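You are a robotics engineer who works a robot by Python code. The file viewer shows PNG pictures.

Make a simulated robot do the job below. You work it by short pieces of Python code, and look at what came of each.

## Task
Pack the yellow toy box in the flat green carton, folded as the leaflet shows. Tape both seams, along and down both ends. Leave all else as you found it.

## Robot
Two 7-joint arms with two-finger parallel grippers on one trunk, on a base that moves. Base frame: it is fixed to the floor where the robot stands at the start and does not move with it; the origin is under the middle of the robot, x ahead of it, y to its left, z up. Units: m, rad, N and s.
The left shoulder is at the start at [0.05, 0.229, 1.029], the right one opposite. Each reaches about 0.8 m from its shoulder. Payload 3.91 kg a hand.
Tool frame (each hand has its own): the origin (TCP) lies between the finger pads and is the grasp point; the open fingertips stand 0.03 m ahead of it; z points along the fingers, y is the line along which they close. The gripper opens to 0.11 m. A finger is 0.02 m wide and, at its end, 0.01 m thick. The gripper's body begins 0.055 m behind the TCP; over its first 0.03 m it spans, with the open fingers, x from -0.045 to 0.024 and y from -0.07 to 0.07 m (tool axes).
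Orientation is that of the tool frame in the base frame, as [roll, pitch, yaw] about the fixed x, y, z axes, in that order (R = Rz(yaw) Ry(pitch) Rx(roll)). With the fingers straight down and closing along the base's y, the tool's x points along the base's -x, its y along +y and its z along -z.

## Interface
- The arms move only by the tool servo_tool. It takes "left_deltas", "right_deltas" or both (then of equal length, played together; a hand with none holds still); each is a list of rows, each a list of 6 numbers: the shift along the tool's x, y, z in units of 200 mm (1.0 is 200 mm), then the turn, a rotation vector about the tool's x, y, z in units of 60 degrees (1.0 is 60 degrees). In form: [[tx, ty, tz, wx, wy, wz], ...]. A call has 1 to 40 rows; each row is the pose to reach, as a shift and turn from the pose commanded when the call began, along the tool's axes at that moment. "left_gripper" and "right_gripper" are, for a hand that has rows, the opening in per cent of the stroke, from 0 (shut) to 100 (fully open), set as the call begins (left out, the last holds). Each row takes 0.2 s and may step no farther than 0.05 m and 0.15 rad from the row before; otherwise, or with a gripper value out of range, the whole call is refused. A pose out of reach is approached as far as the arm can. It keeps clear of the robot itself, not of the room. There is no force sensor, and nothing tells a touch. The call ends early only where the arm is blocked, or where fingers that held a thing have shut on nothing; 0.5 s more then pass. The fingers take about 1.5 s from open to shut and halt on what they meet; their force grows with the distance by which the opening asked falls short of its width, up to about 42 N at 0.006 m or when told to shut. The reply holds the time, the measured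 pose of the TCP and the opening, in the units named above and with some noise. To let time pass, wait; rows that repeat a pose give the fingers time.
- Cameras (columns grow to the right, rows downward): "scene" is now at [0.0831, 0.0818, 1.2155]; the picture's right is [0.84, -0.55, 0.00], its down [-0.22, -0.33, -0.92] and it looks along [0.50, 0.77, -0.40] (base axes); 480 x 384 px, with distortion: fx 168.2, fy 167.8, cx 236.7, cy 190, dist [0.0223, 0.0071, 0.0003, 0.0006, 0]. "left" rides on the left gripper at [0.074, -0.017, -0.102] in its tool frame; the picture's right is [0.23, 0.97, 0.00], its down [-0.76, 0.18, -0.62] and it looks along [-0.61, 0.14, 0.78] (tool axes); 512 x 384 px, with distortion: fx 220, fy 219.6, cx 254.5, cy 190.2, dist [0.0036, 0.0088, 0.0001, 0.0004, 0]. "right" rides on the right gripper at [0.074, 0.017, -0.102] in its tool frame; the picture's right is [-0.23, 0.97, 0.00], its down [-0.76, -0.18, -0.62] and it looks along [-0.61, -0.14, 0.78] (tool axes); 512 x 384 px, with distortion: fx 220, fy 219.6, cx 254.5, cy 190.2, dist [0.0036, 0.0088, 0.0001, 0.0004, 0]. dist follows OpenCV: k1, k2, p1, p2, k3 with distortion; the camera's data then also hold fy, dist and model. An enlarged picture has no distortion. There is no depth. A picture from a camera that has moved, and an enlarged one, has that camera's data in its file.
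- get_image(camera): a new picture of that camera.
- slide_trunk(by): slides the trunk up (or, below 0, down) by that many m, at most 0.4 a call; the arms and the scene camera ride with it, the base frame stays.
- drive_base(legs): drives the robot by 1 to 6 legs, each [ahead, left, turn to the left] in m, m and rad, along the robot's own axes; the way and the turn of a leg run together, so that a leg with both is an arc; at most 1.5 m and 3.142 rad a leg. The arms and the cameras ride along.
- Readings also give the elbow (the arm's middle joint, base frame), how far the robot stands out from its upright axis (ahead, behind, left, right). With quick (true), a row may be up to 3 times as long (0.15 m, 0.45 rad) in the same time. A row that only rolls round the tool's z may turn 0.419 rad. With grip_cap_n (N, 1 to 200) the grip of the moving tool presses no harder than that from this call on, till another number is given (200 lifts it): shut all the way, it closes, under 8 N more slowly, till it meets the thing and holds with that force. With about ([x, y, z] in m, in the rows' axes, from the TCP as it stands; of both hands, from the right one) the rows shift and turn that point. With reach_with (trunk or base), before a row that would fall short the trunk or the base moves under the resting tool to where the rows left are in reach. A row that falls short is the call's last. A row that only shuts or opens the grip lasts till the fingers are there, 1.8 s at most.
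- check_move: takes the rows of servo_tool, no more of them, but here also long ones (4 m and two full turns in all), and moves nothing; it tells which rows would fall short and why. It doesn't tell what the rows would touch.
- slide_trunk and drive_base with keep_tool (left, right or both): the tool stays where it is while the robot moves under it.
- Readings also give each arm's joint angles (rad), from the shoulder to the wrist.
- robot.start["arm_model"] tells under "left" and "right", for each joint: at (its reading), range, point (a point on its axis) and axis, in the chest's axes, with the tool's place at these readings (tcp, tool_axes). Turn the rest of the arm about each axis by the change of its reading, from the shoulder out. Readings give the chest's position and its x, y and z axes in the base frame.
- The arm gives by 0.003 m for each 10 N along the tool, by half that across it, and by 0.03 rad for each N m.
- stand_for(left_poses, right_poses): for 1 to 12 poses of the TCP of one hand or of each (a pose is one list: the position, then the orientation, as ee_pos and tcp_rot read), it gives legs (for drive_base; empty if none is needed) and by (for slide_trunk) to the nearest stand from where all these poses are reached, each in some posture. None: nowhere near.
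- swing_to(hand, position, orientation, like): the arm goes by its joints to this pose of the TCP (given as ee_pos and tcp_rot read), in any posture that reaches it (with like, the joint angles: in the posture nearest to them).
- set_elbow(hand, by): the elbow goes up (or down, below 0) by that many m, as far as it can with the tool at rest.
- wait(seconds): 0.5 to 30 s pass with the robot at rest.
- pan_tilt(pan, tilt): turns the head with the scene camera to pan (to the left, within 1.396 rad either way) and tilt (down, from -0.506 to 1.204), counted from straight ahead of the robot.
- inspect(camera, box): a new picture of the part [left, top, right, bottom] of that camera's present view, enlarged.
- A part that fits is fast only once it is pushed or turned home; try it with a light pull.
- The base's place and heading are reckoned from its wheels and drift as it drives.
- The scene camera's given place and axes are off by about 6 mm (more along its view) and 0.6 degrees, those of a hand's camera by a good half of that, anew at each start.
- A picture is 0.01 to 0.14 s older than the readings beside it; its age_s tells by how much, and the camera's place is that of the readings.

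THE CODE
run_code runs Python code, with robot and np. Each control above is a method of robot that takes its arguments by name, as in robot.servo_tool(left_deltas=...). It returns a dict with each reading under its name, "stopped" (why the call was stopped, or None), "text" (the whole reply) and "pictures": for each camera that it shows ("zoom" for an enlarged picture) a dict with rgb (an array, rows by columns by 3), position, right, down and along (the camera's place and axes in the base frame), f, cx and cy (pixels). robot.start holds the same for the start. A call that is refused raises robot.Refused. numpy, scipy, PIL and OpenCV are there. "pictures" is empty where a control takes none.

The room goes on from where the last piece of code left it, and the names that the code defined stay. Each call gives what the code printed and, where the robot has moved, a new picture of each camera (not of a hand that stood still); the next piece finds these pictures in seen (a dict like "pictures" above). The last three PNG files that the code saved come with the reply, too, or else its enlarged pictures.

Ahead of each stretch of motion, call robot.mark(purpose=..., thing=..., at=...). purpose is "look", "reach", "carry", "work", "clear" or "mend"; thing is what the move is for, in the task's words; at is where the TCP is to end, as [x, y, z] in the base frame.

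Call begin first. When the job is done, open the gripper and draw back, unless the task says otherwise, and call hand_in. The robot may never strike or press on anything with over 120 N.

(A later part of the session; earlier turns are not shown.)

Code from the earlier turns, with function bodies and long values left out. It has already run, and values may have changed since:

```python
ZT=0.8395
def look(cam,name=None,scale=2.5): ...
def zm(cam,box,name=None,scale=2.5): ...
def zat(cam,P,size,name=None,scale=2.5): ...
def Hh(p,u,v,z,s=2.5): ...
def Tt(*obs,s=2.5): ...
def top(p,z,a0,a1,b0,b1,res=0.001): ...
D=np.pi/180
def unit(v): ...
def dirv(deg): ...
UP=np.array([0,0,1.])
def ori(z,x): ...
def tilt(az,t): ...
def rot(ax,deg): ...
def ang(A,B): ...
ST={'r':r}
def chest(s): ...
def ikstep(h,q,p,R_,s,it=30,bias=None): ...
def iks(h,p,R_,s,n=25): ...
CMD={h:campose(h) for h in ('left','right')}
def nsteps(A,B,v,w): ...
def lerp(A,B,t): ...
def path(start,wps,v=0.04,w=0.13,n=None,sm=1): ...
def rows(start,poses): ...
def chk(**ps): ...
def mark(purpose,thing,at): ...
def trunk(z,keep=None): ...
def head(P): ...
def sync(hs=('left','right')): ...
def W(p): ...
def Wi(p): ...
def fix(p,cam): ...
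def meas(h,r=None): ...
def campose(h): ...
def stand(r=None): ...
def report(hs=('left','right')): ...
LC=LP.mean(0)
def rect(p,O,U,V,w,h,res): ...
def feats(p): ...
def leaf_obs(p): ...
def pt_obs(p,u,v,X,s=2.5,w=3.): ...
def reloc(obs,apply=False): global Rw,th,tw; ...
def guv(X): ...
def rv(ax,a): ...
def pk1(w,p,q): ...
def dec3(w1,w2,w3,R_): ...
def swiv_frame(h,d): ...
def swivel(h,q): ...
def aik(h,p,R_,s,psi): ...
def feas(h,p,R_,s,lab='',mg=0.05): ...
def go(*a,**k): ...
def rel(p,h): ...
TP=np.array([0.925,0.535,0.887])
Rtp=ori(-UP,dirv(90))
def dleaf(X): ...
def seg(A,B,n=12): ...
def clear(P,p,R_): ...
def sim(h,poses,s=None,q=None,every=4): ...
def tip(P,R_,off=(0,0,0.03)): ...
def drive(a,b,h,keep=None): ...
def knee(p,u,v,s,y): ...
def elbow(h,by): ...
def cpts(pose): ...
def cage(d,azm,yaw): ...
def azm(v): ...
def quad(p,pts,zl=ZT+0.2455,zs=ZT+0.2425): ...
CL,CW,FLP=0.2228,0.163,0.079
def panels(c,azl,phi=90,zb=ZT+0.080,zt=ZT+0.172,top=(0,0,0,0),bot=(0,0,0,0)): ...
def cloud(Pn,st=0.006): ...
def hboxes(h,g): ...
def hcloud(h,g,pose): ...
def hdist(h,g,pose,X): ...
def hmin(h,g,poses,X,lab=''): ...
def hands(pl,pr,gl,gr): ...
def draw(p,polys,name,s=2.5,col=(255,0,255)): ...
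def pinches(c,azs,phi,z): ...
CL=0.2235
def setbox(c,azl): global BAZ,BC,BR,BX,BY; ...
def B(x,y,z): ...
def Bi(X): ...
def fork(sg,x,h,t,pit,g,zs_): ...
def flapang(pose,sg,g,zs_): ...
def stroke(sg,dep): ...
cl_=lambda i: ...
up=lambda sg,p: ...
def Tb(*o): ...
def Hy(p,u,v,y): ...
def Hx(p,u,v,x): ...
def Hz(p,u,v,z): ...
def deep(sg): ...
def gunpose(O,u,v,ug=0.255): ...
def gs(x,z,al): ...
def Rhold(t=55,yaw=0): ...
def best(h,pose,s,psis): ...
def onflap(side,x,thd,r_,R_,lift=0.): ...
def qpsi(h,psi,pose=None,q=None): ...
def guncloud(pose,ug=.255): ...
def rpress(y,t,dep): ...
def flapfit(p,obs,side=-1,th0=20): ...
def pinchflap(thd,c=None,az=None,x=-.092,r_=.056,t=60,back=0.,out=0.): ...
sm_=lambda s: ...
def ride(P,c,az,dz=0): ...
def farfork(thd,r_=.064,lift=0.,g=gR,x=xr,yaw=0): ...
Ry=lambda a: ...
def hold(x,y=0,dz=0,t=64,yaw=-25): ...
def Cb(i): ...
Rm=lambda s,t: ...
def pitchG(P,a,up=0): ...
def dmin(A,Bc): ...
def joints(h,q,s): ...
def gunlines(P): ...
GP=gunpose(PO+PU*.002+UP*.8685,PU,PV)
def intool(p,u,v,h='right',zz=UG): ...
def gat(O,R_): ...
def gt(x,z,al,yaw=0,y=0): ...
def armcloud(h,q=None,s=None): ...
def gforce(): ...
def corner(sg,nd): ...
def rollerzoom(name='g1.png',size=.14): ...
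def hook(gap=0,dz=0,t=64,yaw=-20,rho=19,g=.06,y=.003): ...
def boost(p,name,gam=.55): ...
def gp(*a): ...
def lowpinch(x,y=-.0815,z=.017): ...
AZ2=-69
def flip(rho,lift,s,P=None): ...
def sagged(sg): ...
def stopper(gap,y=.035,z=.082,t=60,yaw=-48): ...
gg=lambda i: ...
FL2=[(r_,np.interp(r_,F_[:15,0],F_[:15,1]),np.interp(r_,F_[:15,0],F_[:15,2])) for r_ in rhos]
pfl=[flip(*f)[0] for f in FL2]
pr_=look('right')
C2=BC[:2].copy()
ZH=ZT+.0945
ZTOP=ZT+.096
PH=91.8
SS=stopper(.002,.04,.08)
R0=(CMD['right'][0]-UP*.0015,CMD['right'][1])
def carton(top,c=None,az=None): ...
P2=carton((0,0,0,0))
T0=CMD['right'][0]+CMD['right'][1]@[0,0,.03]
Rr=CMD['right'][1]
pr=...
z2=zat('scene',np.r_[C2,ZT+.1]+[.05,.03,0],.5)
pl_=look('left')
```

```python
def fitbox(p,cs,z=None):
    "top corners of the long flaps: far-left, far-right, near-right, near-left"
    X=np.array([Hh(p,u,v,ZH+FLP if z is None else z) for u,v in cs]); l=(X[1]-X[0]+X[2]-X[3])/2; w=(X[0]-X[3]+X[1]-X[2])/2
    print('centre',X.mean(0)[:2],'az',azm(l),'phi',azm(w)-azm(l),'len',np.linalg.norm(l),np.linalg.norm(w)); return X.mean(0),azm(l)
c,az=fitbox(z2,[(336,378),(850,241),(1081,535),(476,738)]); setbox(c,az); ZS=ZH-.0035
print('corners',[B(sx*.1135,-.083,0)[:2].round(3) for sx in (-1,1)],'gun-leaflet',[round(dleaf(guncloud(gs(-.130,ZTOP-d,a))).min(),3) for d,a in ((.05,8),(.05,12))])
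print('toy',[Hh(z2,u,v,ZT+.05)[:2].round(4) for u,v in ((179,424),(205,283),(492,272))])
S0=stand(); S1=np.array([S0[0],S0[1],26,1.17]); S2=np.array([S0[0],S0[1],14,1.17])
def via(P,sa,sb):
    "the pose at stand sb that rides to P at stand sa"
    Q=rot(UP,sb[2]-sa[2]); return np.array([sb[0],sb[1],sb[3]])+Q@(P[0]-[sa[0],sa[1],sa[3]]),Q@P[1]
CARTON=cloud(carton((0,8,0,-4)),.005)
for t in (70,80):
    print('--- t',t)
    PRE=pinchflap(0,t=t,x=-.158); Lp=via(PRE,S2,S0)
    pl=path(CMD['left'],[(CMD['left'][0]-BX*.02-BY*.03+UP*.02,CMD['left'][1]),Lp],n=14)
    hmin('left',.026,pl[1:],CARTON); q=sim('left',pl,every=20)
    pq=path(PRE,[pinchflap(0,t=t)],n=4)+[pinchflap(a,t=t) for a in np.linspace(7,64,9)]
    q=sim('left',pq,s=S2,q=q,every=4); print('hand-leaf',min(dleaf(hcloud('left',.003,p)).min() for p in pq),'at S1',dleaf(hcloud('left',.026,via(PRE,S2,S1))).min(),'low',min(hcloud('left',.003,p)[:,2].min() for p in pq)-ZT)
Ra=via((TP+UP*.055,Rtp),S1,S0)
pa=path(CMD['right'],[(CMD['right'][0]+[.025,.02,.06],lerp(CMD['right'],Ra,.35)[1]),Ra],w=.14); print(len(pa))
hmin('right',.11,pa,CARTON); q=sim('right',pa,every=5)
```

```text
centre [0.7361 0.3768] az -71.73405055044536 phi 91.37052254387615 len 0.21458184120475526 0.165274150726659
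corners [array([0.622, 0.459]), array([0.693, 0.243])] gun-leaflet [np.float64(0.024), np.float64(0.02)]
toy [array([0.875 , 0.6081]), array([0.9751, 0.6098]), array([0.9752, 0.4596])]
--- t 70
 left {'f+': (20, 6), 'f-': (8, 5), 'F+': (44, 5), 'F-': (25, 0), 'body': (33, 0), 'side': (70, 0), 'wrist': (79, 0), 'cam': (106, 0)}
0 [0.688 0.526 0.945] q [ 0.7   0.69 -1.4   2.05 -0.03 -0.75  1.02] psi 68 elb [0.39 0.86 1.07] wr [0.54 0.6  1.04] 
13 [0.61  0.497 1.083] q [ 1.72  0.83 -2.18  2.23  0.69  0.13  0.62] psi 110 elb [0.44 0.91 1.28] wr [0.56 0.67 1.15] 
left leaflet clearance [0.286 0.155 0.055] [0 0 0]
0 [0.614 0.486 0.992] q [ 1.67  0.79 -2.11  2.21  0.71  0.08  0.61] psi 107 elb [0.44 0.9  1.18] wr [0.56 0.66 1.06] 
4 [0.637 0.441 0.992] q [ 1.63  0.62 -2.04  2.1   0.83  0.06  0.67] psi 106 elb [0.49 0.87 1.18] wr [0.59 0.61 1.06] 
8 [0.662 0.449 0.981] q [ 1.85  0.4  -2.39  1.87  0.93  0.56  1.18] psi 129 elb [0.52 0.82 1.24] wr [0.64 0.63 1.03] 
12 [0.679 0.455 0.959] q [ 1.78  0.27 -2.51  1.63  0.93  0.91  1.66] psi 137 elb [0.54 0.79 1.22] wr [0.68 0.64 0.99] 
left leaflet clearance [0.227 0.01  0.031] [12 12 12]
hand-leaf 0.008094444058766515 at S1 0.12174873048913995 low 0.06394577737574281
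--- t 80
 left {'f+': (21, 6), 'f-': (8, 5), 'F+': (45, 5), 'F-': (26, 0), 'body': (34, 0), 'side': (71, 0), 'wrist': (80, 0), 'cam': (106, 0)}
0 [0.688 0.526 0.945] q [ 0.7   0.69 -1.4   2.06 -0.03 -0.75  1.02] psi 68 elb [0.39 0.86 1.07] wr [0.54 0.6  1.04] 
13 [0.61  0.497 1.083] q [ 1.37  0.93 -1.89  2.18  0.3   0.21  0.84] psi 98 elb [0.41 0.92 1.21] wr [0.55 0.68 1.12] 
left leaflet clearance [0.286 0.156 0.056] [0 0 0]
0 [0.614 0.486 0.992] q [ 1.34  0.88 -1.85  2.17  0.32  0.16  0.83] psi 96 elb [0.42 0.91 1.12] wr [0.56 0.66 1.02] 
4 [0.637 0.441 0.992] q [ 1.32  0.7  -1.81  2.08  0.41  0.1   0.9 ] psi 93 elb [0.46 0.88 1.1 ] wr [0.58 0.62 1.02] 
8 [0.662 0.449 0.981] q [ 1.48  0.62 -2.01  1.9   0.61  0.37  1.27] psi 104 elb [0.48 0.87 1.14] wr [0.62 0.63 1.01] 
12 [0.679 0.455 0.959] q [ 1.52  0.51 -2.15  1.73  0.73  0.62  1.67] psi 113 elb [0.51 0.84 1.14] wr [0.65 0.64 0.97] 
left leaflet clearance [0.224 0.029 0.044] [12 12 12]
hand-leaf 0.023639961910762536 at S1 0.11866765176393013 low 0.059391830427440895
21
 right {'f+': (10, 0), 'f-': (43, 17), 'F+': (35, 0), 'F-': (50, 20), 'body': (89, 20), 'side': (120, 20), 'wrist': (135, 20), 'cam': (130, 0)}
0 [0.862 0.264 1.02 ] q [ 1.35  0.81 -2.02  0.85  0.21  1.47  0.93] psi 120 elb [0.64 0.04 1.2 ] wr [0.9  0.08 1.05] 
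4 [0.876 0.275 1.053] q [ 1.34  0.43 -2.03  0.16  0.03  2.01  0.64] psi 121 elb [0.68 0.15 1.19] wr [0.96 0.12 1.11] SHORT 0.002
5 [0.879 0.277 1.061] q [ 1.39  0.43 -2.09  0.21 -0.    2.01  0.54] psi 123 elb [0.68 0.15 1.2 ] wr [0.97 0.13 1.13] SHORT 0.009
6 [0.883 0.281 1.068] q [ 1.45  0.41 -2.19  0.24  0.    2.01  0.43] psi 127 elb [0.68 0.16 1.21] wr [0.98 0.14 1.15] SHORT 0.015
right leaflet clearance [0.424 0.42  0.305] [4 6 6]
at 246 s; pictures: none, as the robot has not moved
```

```python
def swingtwist(Ra_,Rb_,s,u,turns=0):
    "z axis along the great circle by s, roll by u"
    ax=np.cross(Ra_[:,2],Rb_[:,2]); a=np.arctan2(np.linalg.norm(ax),Ra_[:,2]@Rb_[:,2])/D; M=(rot(ax,a)@Ra_).T@Rb_; tw=np.arctan2(M[1,0],M[0,0])/D+360*turns
    return rot(ax,a*s)@Ra_@rot(UP,tw*u),tw
print(swingtwist(CMD['right'][1],Ra[1],1,1)[1])
tn=0 if swingtwist(CMD['right'][1],Ra[1],1,1)[1]<0 else -1
N=25; pp=path(CMD['right'],[(CMD['right'][0]+[.012,.02,.055],CMD['right'][1]),(Ra[0],CMD['right'][1])],n=N,sm=6)
pa=[(p[0],swingtwist(CMD['right'][1],Ra[1],(i+1)/N,(i+1)/N,tn)[0]) for i,p in enumerate(pp)]
print(max(ang(a[1],b[1]) for a,b in zip(pa,pa[1:]))); hmin('right',.11,pa[2:],CARTON); q=sim('right',pa,every=6)
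for ps in (20,35):
  for t in (84,):
    print('--- t',t,ps)
    PRE=pinchflap(0,t=t,x=-.162); Lp=via(PRE,S2,S0)
    pl=path(CMD['left'],[(CMD['left'][0]-BX*.035-BY*.04+UP*.03,CMD['left'][1]),Lp],n=14)
    hmin('left',.026,pl[1:],CARTON); q=sim('left',pl,every=5,q=qpsi('left',ps)[0])
    pq=path(PRE,[pinchflap(0,t=t)],n=4)+[pinchflap(a,t=t) for a in np.linspace(7,62,9)]
    q=sim('left',pq,s=S2,q=q,every=4); print('hand-leaf',min(dleaf(hcloud('left',.003,p)).min() for p in pq))
```

```text
-162.246372926273
0.1272162206102511
 right {'f+': (5, 0), 'f-': (48, 19), 'F+': (29, 0), 'F-': (49, 21), 'body': (84, 11), 'side': (99, 14), 'wrist': (124, 13), 'cam': (136, 0)}
0 [0.86  0.264 1.019] q [ 1.38  0.9  -2.03  1.01  0.21  1.29  0.91] psi 119 elb [0.63 0.02 1.21] wr [0.88 0.08 1.05] 
6 [0.87  0.28  1.058] q [ 1.65  0.94 -2.07  1.21 -0.19  1.07  0.59] psi 113 elb [0.63 0.01 1.27] wr [0.88 0.12 1.15] 
12 [0.891 0.314 1.057] q [ 1.76  0.77 -2.11  1.2  -0.55  1.01  0.26] psi 114 elb [0.65 0.05 1.29] wr [0.9  0.19 1.2 ] 
18 [0.914 0.351 1.045] q [ 1.77  0.51 -2.15  1.04 -0.83  1.1  -0.15] psi 119 elb [0.68 0.13 1.31] wr [0.92 0.29 1.22] 
24 [0.937 0.389 1.033] q [ 1.69  0.17 -2.19  0.65 -1.01  1.32 -0.74] psi 125 elb [0.69 0.24 1.29] wr [0.94 0.39 1.22] 
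right leaflet clearance [0.375 0.232 0.176] [24 24 24]
--- t 84 20
 left {'f+': (31, 8), 'f-': (18, 5), 'F+': (57, 8), 'F-': (34, 0), 'body': (41, 0), 'side': (78, 0), 'wrist': (87, 0), 'cam': (113, 0)}
0 [0.687 0.529 0.946] q [ 0.04  0.32 -0.6   2.06  0.28 -0.85  0.02] psi 21 elb [0.28 0.73 0.96] wr [0.54 0.6  1.04] 
5 [0.643 0.529 1.   ] q [ 0.07  0.57 -0.61  2.24  0.67 -0.73 -0.11] psi 38 elb [0.27 0.81 1.  ] wr [0.51 0.65 1.07] 
10 [0.622 0.512 1.052] q [ 0.31  0.79 -0.78  2.21  1.44 -0.51 -0.62] psi 56 elb [0.31 0.87 1.05] wr [0.53 0.67 1.09] 
13 [0.609 0.501 1.083] q [ 0.35  0.75 -0.73  2.16  1.85 -0.65 -1.  ] psi 54 elb [0.32 0.86 1.04] wr [0.55 0.68 1.1 ] 
left leaflet clearance [0.335 0.158 0.057] [13  0  0]
0 [0.613 0.488 0.992] q [ 0.39  0.7  -0.78  2.15  1.79 -0.63 -0.95] psi 52 elb [0.33 0.85 0.95] wr [0.55 0.67 1.01] 
4 [0.637 0.441 0.992] q [ 0.5   0.55 -0.9   2.06  1.63 -0.6  -0.7 ] psi 48 elb [0.37 0.82 0.94] wr [0.58 0.62 1.01] 
8 [0.661 0.449 0.982] q [ 0.53  0.52 -0.88  1.92  1.84 -0.68 -0.43] psi 48 elb [0.38 0.82 0.94] wr [0.61 0.63 1.  ] 
12 [0.678 0.455 0.961] q [ 0.54  0.48 -0.88  1.77  2.02 -0.73 -0.17] psi 47 elb [0.39 0.81 0.93] wr [0.64 0.64 0.97] 
left leaflet clearance [0.225 0.039 0.049] [12 12 12]
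hand-leaf 0.031615419066373926
--- t 84 35
 left {'f+': (31, 8), 'f-': (18, 5), 'F+': (57, 8), 'F-': (34, 0), 'body': (41, 0), 'side': (78, 0), 'wrist': (87, 0), 'cam': (113, 0)}
0 [0.687 0.529 0.946] q [ 0.19  0.49 -0.81  2.06  0.2  -0.79  0.32] psi 36 elb [0.31 0.79 0.99] wr [0.54 0.6  1.04] 
5 [0.643 0.529 1.   ] q [ 0.26  0.74 -0.85  2.24  0.53 -0.59  0.21] psi 52 elb [0.3  0.85 1.03] wr [0.51 0.65 1.07] 
10 [0.622 0.512 1.052] q [ 0.88  0.97 -1.44  2.21  1.49 -0.1  -0.47] psi 82 elb [0.36 0.92 1.14] wr [0.53 0.67 1.09] 
13 [0.609 0.501 1.083] q [ 0.6   0.89 -1.04  2.16  2.12 -0.44 -1.18] psi 69 elb [0.34 0.9  1.09] wr [0.55 0.68 1.1 ] 
left leaflet clearance [0.319 0.158 0.057] [0 0 0]
0 [0.613 0.488 0.992] q [ 0.66  0.84 -1.11  2.15  2.06 -0.4  -1.12] psi 68 elb [0.35 0.89 1.  ] wr [0.55 0.67 1.01] 
4 [0.637 0.441 0.992] q [ 0.82  0.69 -1.28  2.06  1.95 -0.3  -0.85] psi 68 elb [0.41 0.87 1.  ] wr [0.58 0.62 1.01] 
8 [0.661 0.449 0.982] q [ 0.8   0.65 -1.22  1.92  2.21 -0.43 -0.65] psi 66 elb [0.41 0.86 0.99] wr [0.61 0.63 1.  ] 
12 [0.678 0.455 0.961] q [ 0.79  0.6  -1.22  1.77  2.43 -0.53 -0.43] psi 66 elb [0.42 0.85 0.99] wr [0.64 0.64 0.97] 
left leaflet clearance [0.221 0.039 0.049] [12 12 12]
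hand-leaf 0.031615419066373926
at 246 s; pictures: none, as the robot has not moved
```

```python
TPIN=84; PRE=pinchflap(0,t=TPIN,x=-.162); Lp=via(PRE,S2,S0)
pl=path(CMD['left'],[(CMD['left'][0]-BX*.035-BY*.04+UP*.03,CMD['left'][1]),Lp],n=14)
print('ride clearance',min(min(hdist('left',.026,via(PRE,S2,[S0[0],S0[1],h_,z_]),CARTON).values()) for h_ in (13,14,20,27) for z_ in (1.17,1.26)))
mark('clear','green carton',Lp[0])
elbow('left',qpsi('left',22)[1]-Wi(ST['r']['left_elbow'])[2])
sim('left',pl,every=20); assert ST['short']==0
mark('reach','yellow toy box',TP)
go(left=pl,right=pa,lg=.026,rg=.11)
drive(S1[0],S1[1],S1[2])
z=zat('scene',LC+[0,0,-.02],0.7,'z.png')
```

```text
ride clearance 0.01019998683243777
elbow None [] psi 25 [ 0.14  0.33 -0.7   1.96  0.24 -0.8   0.13]
0 [0.687 0.529 0.946] q [ 0.09  0.39 -0.68  2.06  0.25 -0.83  0.14] psi 27 elb [0.29 0.76 0.97] wr [0.54 0.6  1.04] 
13 [0.609 0.501 1.083] q [ 0.47  0.83 -0.89  2.16  1.98 -0.53 -1.08] psi 62 elb [0.33 0.88 1.07] wr [0.55 0.68 1.1 ] 
left leaflet clearance [0.33  0.158 0.057] [0 0 0]
left cmd [0.6091 0.5007 1.0825] | meas [ 2.3 -0.5  0.4] cam [ 1.1 -0.8 -0.5] fk [ 2.8 -2.9 -0.6] rot [-0.1  0.1  0.1] open 0.0262 elb [0.33 0.88 1.06] q [ 0.44  0.8  -0.85  2.15  1.93 -0.56 -1.04]
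right cmd [0.9365 0.3889 1.0325] | meas [ 1.  -0.2  0.4] cam [ 1.  -1.1  0.3] fk [ 2.5 -2.7 -0.3] rot [ 0.   0.1 -0.1] open 0.1097 elb [0.68 0.24 1.28] q [ 1.67  0.17 -2.14  0.62 -1.05  1.35 -0.75]
t 253.0 stand [ 0.2772  0.4103 13.2464  1.261 ]
drive None [] [ 0.2772  0.4128 26.2525  1.261 ]
at 255 s; pictures: scene, right, left, z.png
```

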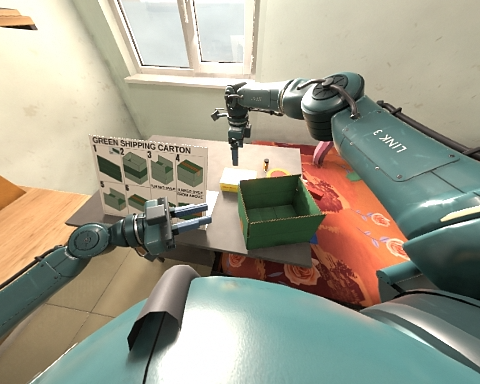

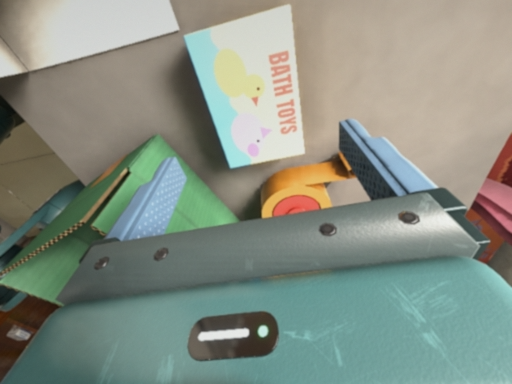

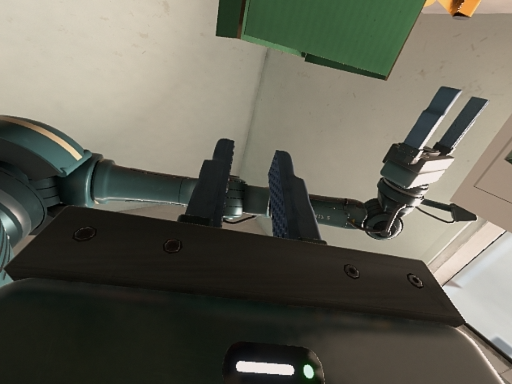

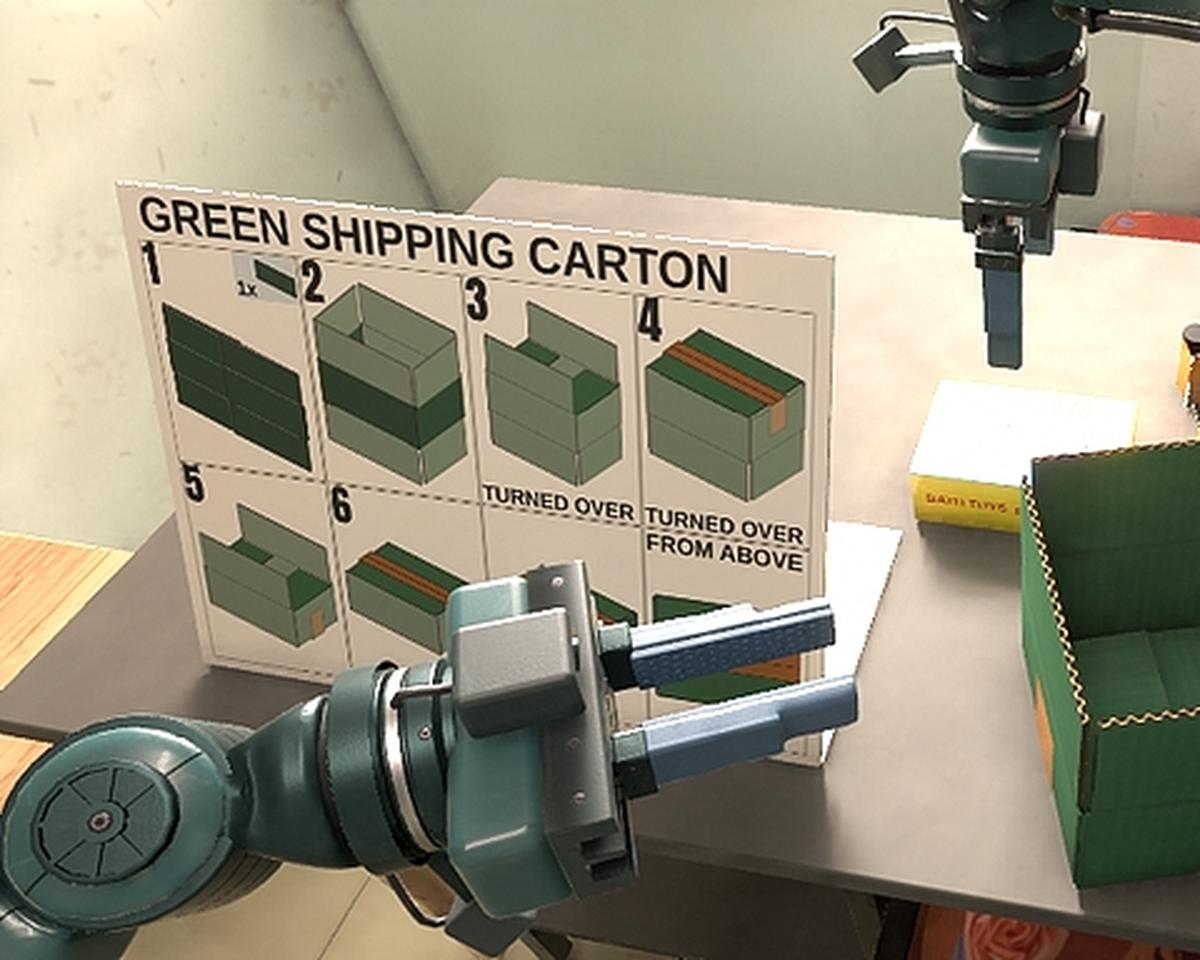

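```python
reloc(leaf_obs(z),apply=True)
trunk(1.17)
pr_=look('right','r.png'); print(CMD['right'][0])
zt=zat('right',[.925,.535,ZT+.05],.26,'g1.png')
```

```text
reloc n 260 shift mm [ 0.3 -0.8] deg -0.05 median mrad 0.65
trunk None {} [ 0.2774  0.4124 26.2033  1.1703]
[0.9266 0.5375 0.943 ]
at 256 s; pictures: scene, right, left, r.png, g1.png
```

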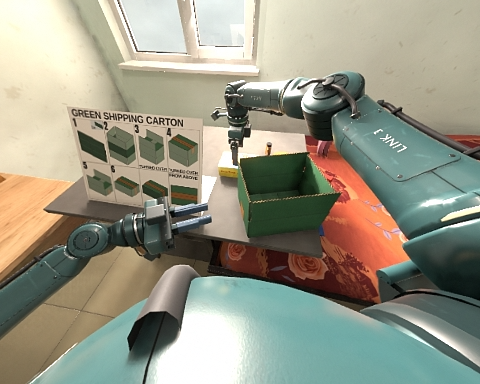

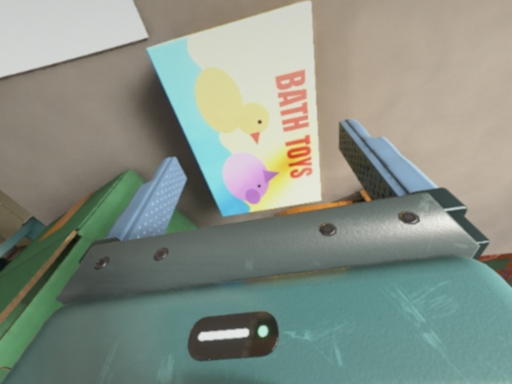

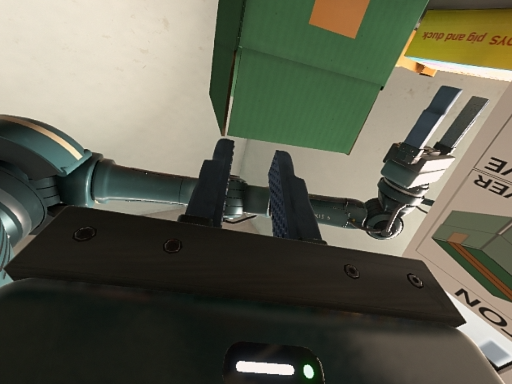

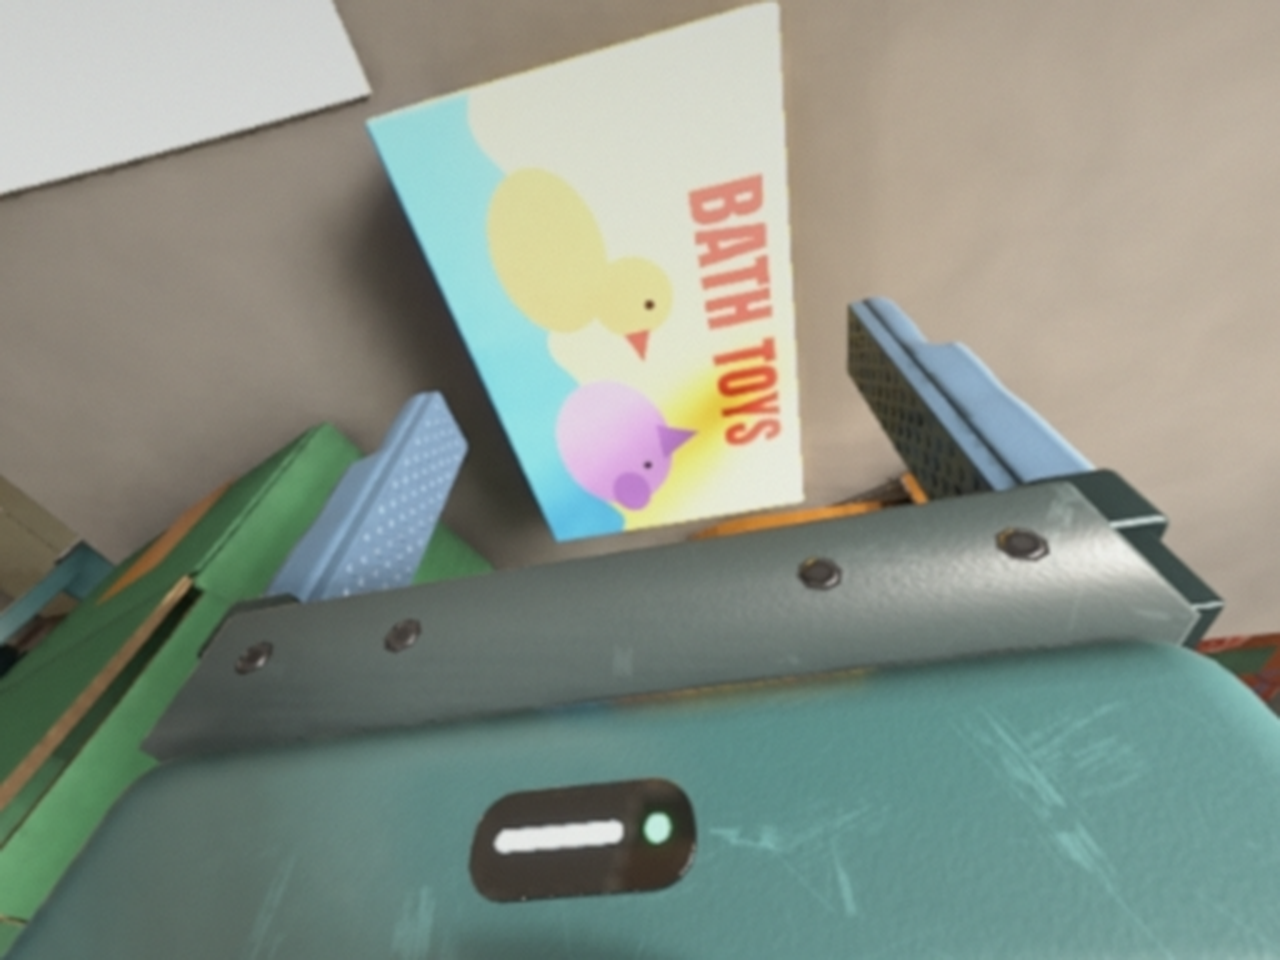

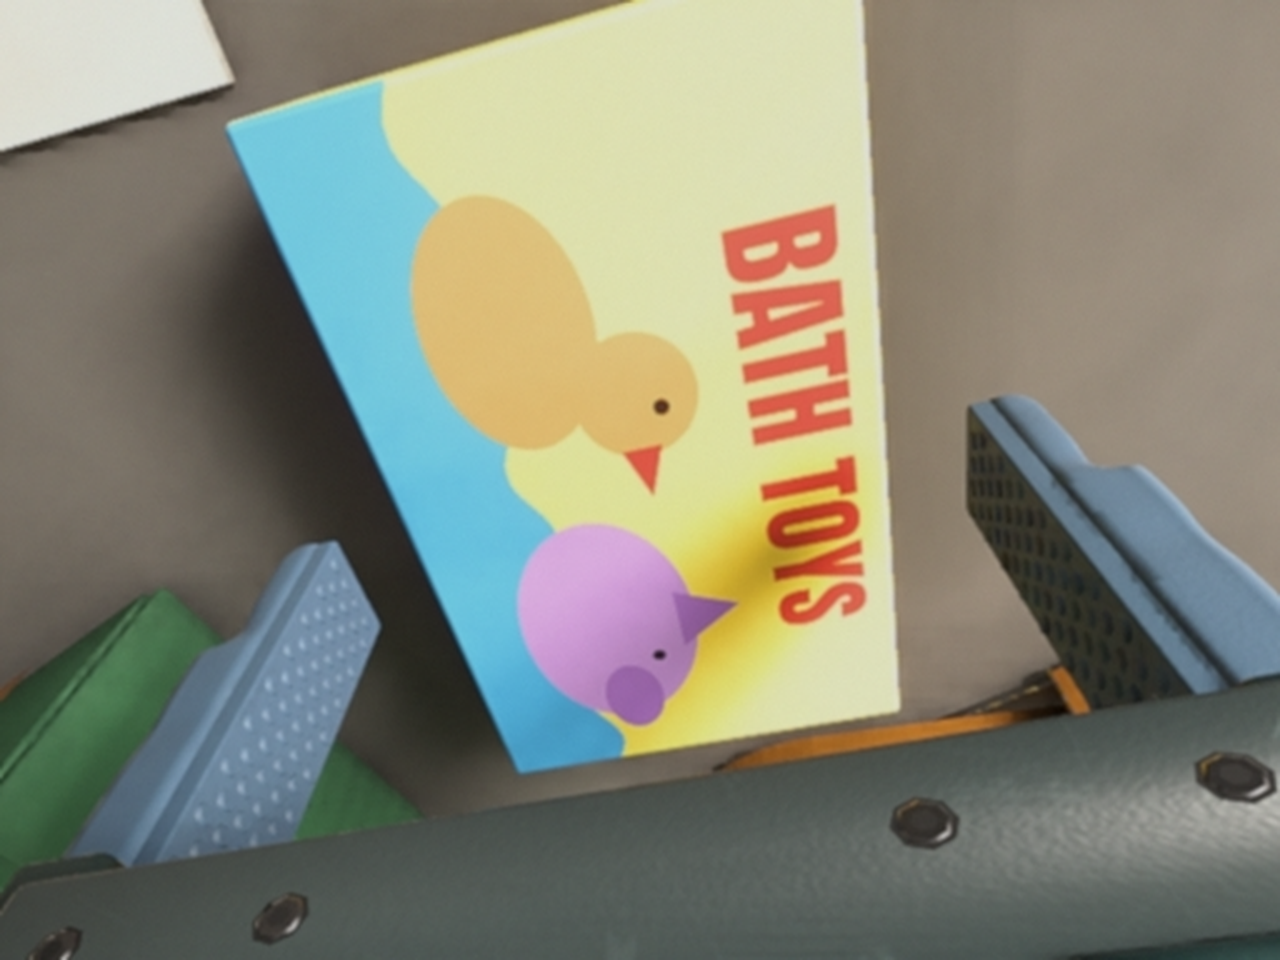

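```python
q=rel(pr_,'right'); X=np.array([Hh(q,u,v,ZT+.05) for u,v in ((367,122),(778,1),(803,500),(556,541))]); c=X.mean(0); l=(X[0]-X[3]+X[1]-X[2])/2
print(X,c,azm(l)); assert np.linalg.norm(c[:2]-TP[:2])<.006
Rt=ori(-UP,l); G=(np.array([c[0],c[1]-.004,.887]),Rt)
pd=[(G[0]+UP*.036,Rt),(G[0]+UP*.016,Rt),G]
pu=path(G,[(G[0]+[0,0,.10],Rt),(G[0]+[-.018,-.012,.195],Rt)],v=.033)
sim('right',pd+pu,every=3); assert ST['short']==0
go(right=pd,quiet=True)
go(right=[G],rg=0,cap=18)
assert .095<ST['r']['right_opening']<.102
mark('carry','yellow toy box',B(.008,0,.8935))
go(right=pu)
drive(S2[0],S2[1],S2[2])
reloc(leaf_obs(zat('scene',LC+[0,0,-.02],0.7)),apply=True); report()
z2=zat('scene',B(0,0,ZT+.12),.5); draw(z2,carton((0,8,0,-4))[[0,1,4,7,9,10]],'z.png')
```

```text
[[0.875  0.6091 0.8895]
 [0.9735 0.6088 0.8895]
 [0.9731 0.4607 0.8895]
 [0.8738 0.4606 0.8895]] [0.9239 0.5348 0.8895] 89.68735526904577
0 [0.924 0.531 0.923] q [ 1.66  0.2  -2.16  0.69 -1.06  1.29 -0.71] psi 122 elb [0.72 0.32 1.19] wr [0.92 0.53 1.11] 
3 [0.924 0.531 0.92 ] q [ 1.65  0.2  -2.16  0.69 -1.06  1.29 -0.72] psi 122 elb [0.72 0.32 1.18] wr [0.92 0.53 1.11] 
6 [0.918 0.527 1.018] q [ 1.84  0.25 -2.13  0.79 -1.03  1.43 -0.68] psi 122 elb [0.72 0.31 1.24] wr [0.92 0.53 1.21] 
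8 [0.906 0.519 1.082] q [ 1.96  0.28 -2.11  0.85 -1.01  1.52 -0.65] psi 121 elb [0.71 0.29 1.28] wr [0.91 0.52 1.27] 
right leaflet clearance [0.242 0.086 0.072] [2 1 6]
right cmd [0.9239 0.5308 0.887 ] | meas [-0.1  1.  -1.7] cam [-1.7  1.6 -1.6] fk [ 0.5  0.9 -0.8] rot [ 0.   0.1 -0.1] open 0.0978 elb [0.71 0.33 1.16] q [ 1.58  0.17 -2.15  0.62 -1.08  1.25 -0.74]
t 258.3 stand [ 0.2774  0.4124 26.2033  1.1703]
right cmd [0.9059 0.5188 1.082 ] | meas [ 0.1  0.6 -0.6] cam [ 0.2  0.1 -1. ] fk [ 1.1  0.4 -1.4] rot [-0.   0.1 -0.2] open 0.0979 elb [0.71 0.29 1.28] q [ 1.95  0.28 -2.1   0.84 -1.02  1.53 -0.66]
t 260.0 stand [ 0.2774  0.4124 26.2033  1.1703]
drive None [] [ 0.2743  0.4133 13.8274  1.1704]
reloc n 319 shift mm [-0.1  0.4] deg 0.07 median mrad 0.6
left cmd [0.6102 0.5019 0.9909] | meas [ 0.5  0.5 -0.1] cam [-0.5 -0.5  0.1] fk [-2.5  2.5  0.5] rot [ 0.1 -0.   0. ] open 0.0262 elb [0.32 0.88 0.97] q [ 0.44  0.8  -0.85  2.15  1.92 -0.56 -1.04]
right cmd [0.9133 0.3809 1.0809] | meas [ 0.   0.2 -0.4] cam [-0.  -0.2  0.4] fk [-0.9  2.6 -0.4] rot [ 0.  -0.  -0.1] open 0.0979 elb [0.67 0.2  1.28] q [ 1.95  0.28 -2.1   0.84 -1.02  1.52 -0.66]
t 261.4 stand [ 0.2745  0.4131 13.9005  1.1704]
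at 261 s; pictures: scene, right, left, z.png
```

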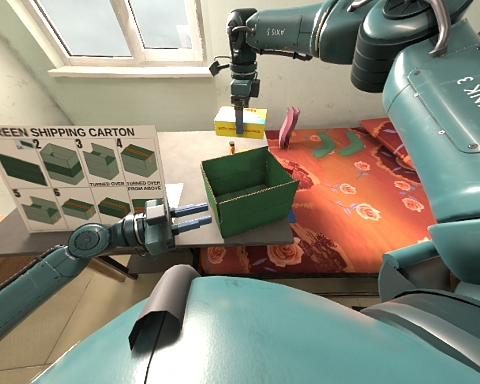

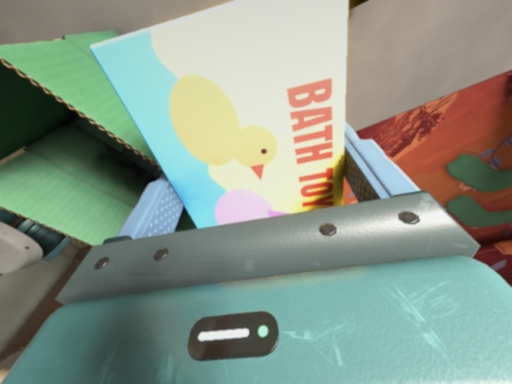

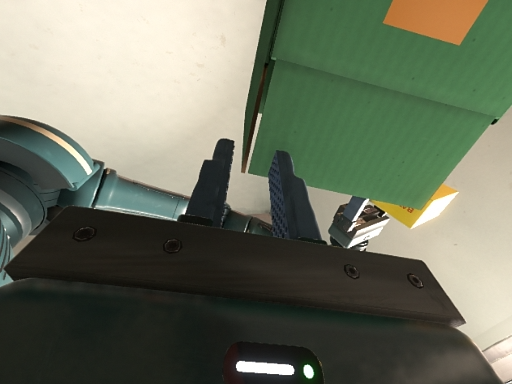

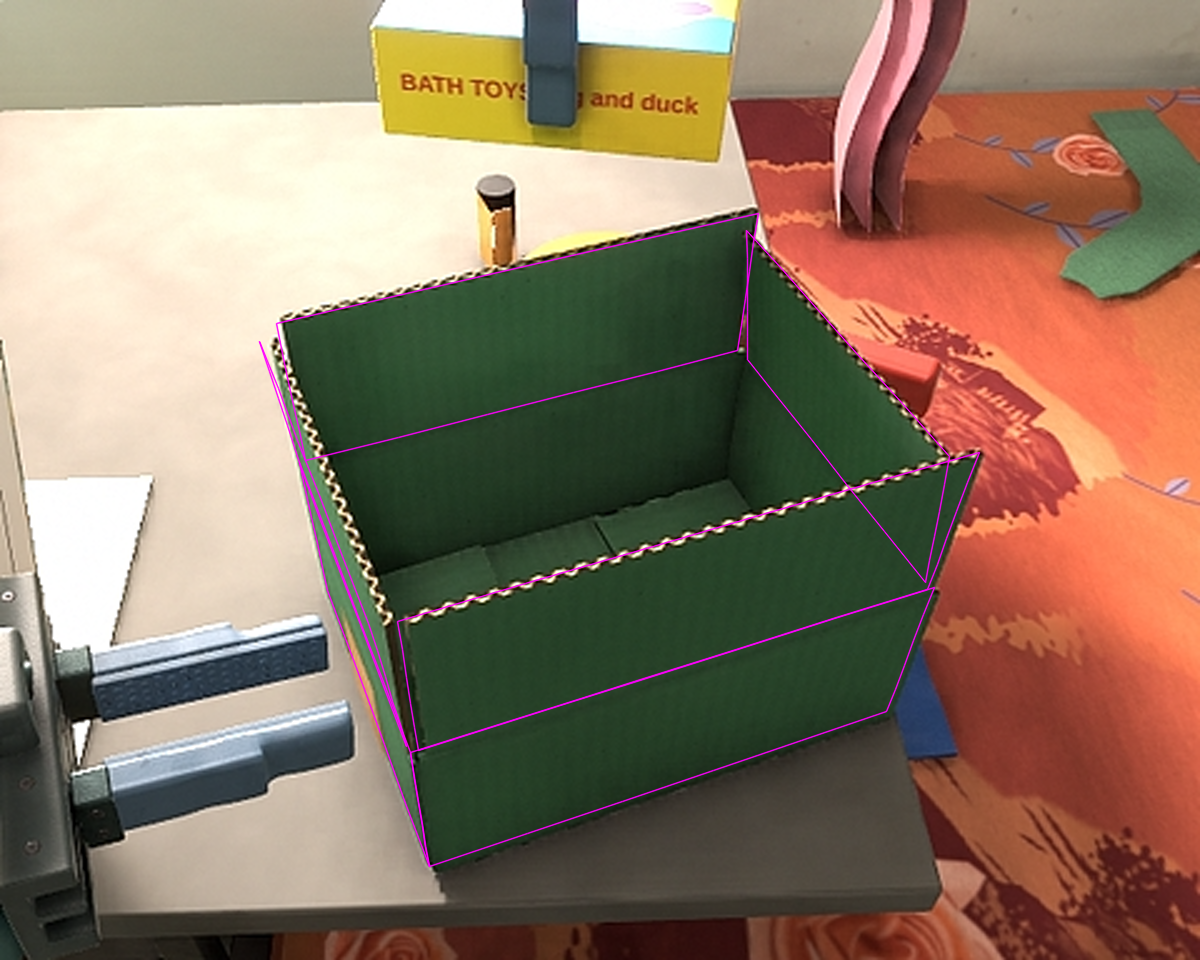

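```python
c,az=fitbox(z2,[(282,319),(758,211),(977,453),(408,621)]); setbox(c,az); CARTON=cloud(carton((0,8,0,-1)),.004)
Rb=ori(-UP,-BX); PL=(B(.008,0,.8935),Rb)
pc=path(CMD['right'],[(B(.008,0,1.082),Rb),(B(.008,0,.915),Rb)],v=.034)+[(B(.008,0,.901),Rb),PL]
TL=np.stack(np.meshgrid(np.linspace(-.071,.079,31),np.linspace(-.05,.05,21),[-.003,.022,.0475]),-1).reshape(-1,3)
print([round(dmin(TL@p[1].T+p[0],CARTON)*1e3) for p in pc]); hmin('right',.11,pc,CARTON); sim('right',pc,every=6); assert ST['short']==0
assert min(dmin(TL@p[1].T+p[0],CARTON) for p in pc[:-2])>.012
go(right=pc)
pr_=look('right','r.png'); z2=zat('scene',B(0,0,ZT+.12),.5); draw(z2,carton((0,8,0,-1))[[0,1,4,7,9,10]],'z.png')
```

```text
centre [0.7367 0.3755] az -71.66647104820963 phi 91.48320375145086 len 0.21425965502593947 0.16521116969106153
[21, 21, 21, 21, 19, 20, 22, 20, 24, 28, 24, 10, 2]
 right {'f+': (16, 6), 'f-': (16, 6), 'F+': (11, 7), 'F-': (11, 7), 'body': (21, 9), 'side': (45, 10), 'wrist': (45, 11), 'cam': (16, 12)}
0 [0.882 0.379 1.081] q [ 2.02  0.37 -2.1   1.08 -1.04  1.48 -0.64] psi 119 elb [0.66 0.17 1.29] wr [0.88 0.38 1.27] 
6 [0.739 0.368 1.039] q [ 2.14  0.62 -2.11  1.84 -1.17  1.3  -0.61] psi 117 elb [0.64 0.09 1.3 ] wr [0.74 0.37 1.23] 
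12 [0.739 0.368 0.894] q [ 1.87  0.55 -2.26  1.82 -1.42  1.01 -0.52] psi 121 elb [0.67 0.12 1.24] wr [0.74 0.37 1.08] 
right leaflet clearance [0.437 0.203 0.146] [ 0 12 11]
right cmd [0.7392 0.3679 0.8935] | meas [ 1.7  1.3 -0.2] cam [1.  1.2 0.5] fk [ 0.5  3.1 -0.8] rot [-0.1 -0.   0.1] open 0.0979 elb [0.68 0.11 1.23] q [ 1.83  0.57 -2.19  1.81 -1.45  1.06 -0.51]
t 264.4 stand [ 0.2744  0.413  13.9005  1.1688]
at 264 s; pictures: scene, right, r.png, z.png
```

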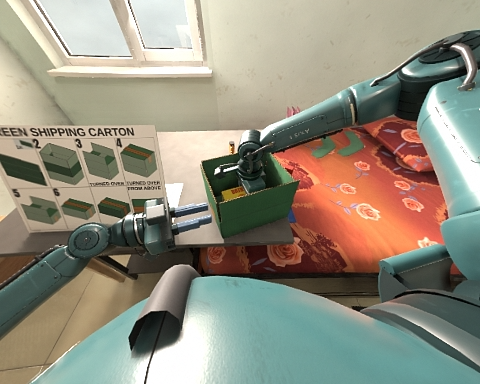

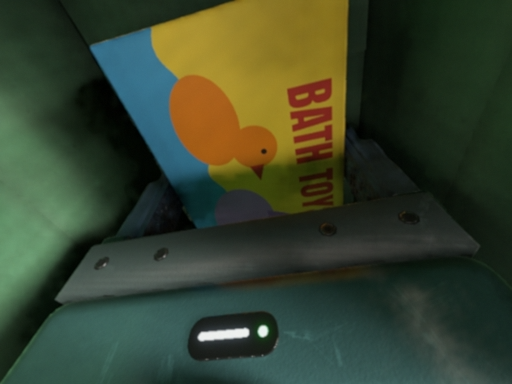

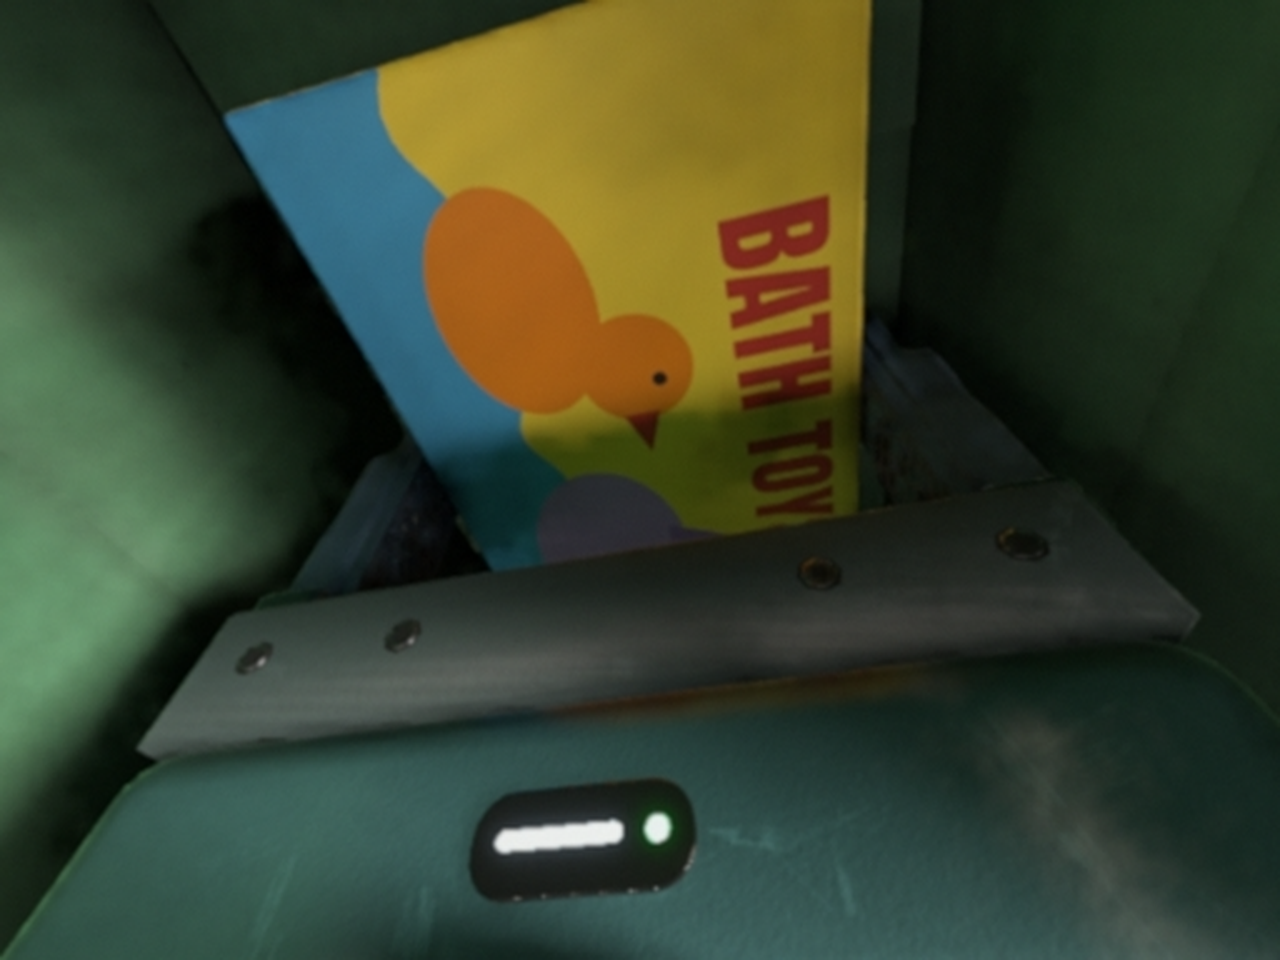

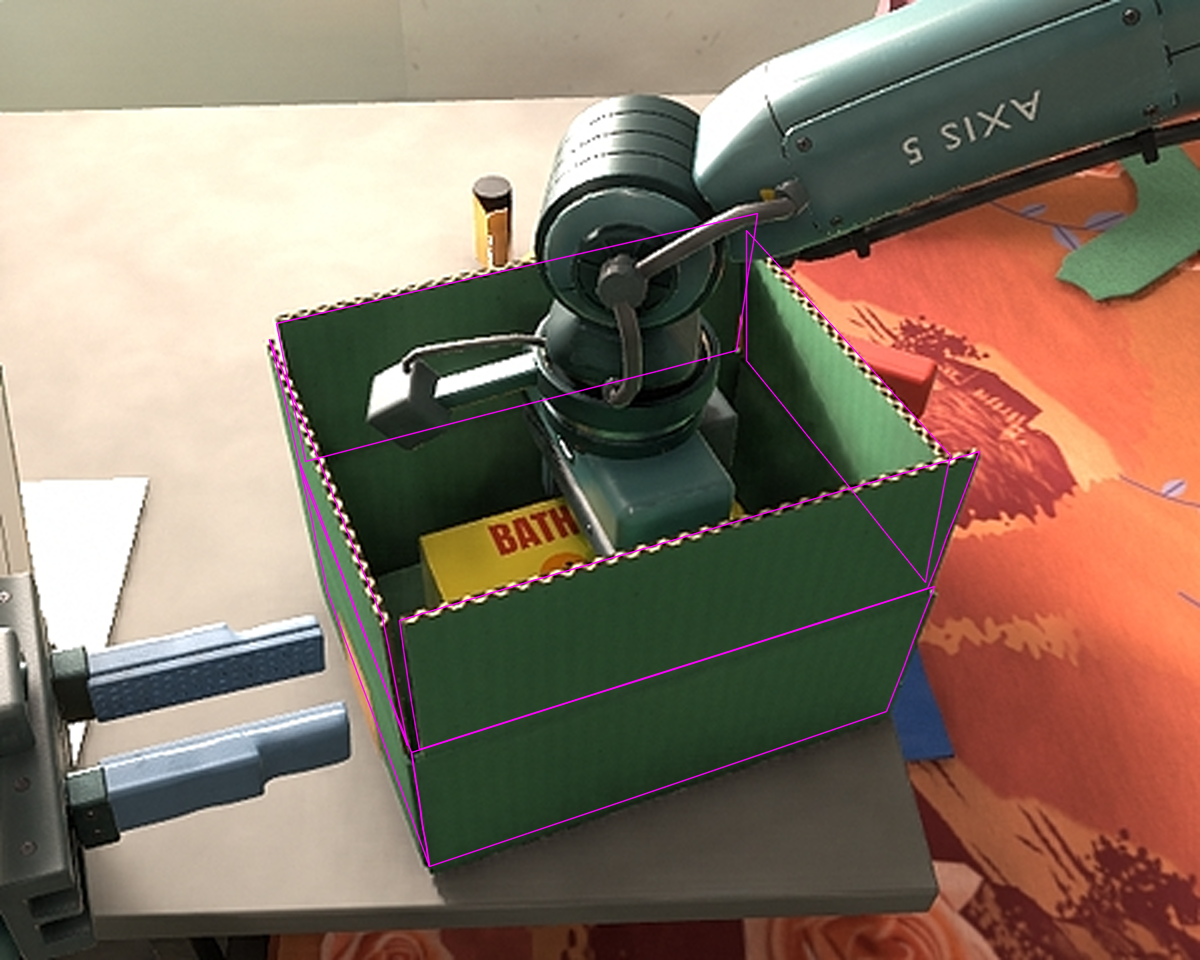

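```python
pinchflap.__defaults__=(None,None,-.092,.056,84,0.,0.)
def rshort(thd,r_,t,y,lift=0):
    return tip(B(CL/2-r_*np.sin(thd*D)+(.0015+lift)*np.cos(thd*D)-y*.028,y,ZS+r_*np.cos(thd*D)+(.0015+lift)*np.sin(thd*D)),rot(BY,t)@ori(-UP,-BY),(0,-.055,.03))
Ry=lambda a:rot(UP,a)@ori(-UP,-BX)
Q0=rshort(6,.064,6,-.056,.008)
pu=path(PL,[(PL[0]+UP*.172,Rb),(Q0[0]+UP*.036,Q0[1]),Q0],v=.04,w=.14)
hmin('right',.11,pu,CARTON); print(len(pu))
pl_=look('left'); zl_=zat('left',B(-.105,-.0815,ZH+.05),.12); draw(rel(zl_,'left'),carton((0,8,0,-1))[[1,10]],'l.png')
L0=pinchflap(0,x=-.150)
pl2=[pinchflap(0,x=x) for x in (-.14,-.129,-.117,-.104,-.092)]; pr2=[rshort(a,.064,t,-.056) for a,t in ((10,6),(21,7),(32,8),(42,10),(50,11))]
hands(pl2,pr2,.018,.11); q=sim('right',pu+pr2,every=8); assert ST['short']==0; sim('left',[L0]+pl2,every=8); assert ST['short']==0
mark('clear','yellow toy box',PL[0]+UP*.172)
go(right=[(PL[0]-UP*.001,Rb)],rg=.11,cap=200,quiet=True)
mark('reach','short flaps of the green carton',Q0[0])
go(right=pu,left=[CMD['left']]*(len(pu)-3)+path(CMD['left'],[L0],n=3),lg=.018)
zl_=zat('left',B(-.105,-.0815,ZH+.05),.12); draw(rel(zl_,'left'),carton((0,8,0,-1))[[1,10]],'l.png')
z2=zat('scene',B(0,0,ZT+.14),.5); draw(z2,carton((0,8,0,-1))[[0,1,4,7,9,10]],'z.png')
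```

```text
right {'f+': (15, 16), 'f-': (11, 16), 'F+': (11, 0), 'F-': (11, 0), 'body': (21, 0), 'side': (45, 0), 'wrist': (49, 0), 'cam': (20, 0)}
17
hand-hand left {'f+': (9, 4), 'f-': (26, 4), 'F+': (36, 4), 'F-': (43, 4), 'body': (92, 4), 'side': (114, 4), 'wrist': (136, 4), 'cam': (143, 4)}
0 [0.739 0.368 0.932] q [ 1.91  0.61 -2.16  1.85 -1.39  1.13 -0.53] psi 116 elb [0.66 0.1  1.25] wr [0.74 0.37 1.12] 
8 [0.725 0.34  1.066] q [ 2.12  0.79 -1.96  1.93 -1.21  1.41 -1.22] psi 107 elb [0.62 0.05 1.28] wr [0.72 0.33 1.26] 
16 [0.704 0.297 1.031] q [ 2.01  1.01 -1.92  2.08 -1.29  1.4  -2.21] psi 100 elb [ 0.6  -0.    1.24] wr [0.71 0.28 1.22] 
21 [0.689 0.342 1.013] q [ 1.95  0.92 -1.91  2.09 -1.29  1.27 -2.12] psi 102 elb [0.62 0.02 1.24] wr [0.7  0.31 1.2 ] 
right leaflet clearance [0.483 0.208 0.151] [0 0 0]
0 [0.612 0.492 0.99 ] q [ 0.47  0.76 -0.89  2.14  1.87 -0.54 -0.99] psi 58 elb [0.33 0.87 0.97] wr [0.55 0.67 1.01] 
5 [0.63  0.437 0.99 ] q [ 0.59  0.61 -1.04  2.08  1.63 -0.47 -0.78] psi 55 elb [0.38 0.84 0.96] wr [0.57 0.62 1.01] 
left leaflet clearance [0.241 0.115 0.079] [5 5 0]
left cmd [0.6121 0.4923 0.99  ] | meas [-1.5  0.1  0.8] cam [-0.9  1.1  0.2] fk [-2.8  2.4  0.9] rot [ 0.   0.1 -0. ] open 0.0177 elb [0.33 0.87 0.97] q [ 0.46  0.77 -0.87  2.15  1.88 -0.55 -1.01]
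right cmd [0.7038 0.2967 1.0307] | meas [1.1 1.3 0.6] cam [-1.9  1.5  0.7] fk [-1.9  3.1 -0.1] rot [-0.1  0.1 -0.1] open 0.1101 elb [ 0.6  -0.    1.24] q [ 1.99  1.   -1.9   2.08 -1.3   1.41 -2.19]
t 268.8 stand [ 0.2744  0.413  13.9005  1.1711]
at 269 s; pictures: scene, right, left, l.png, z.png
```

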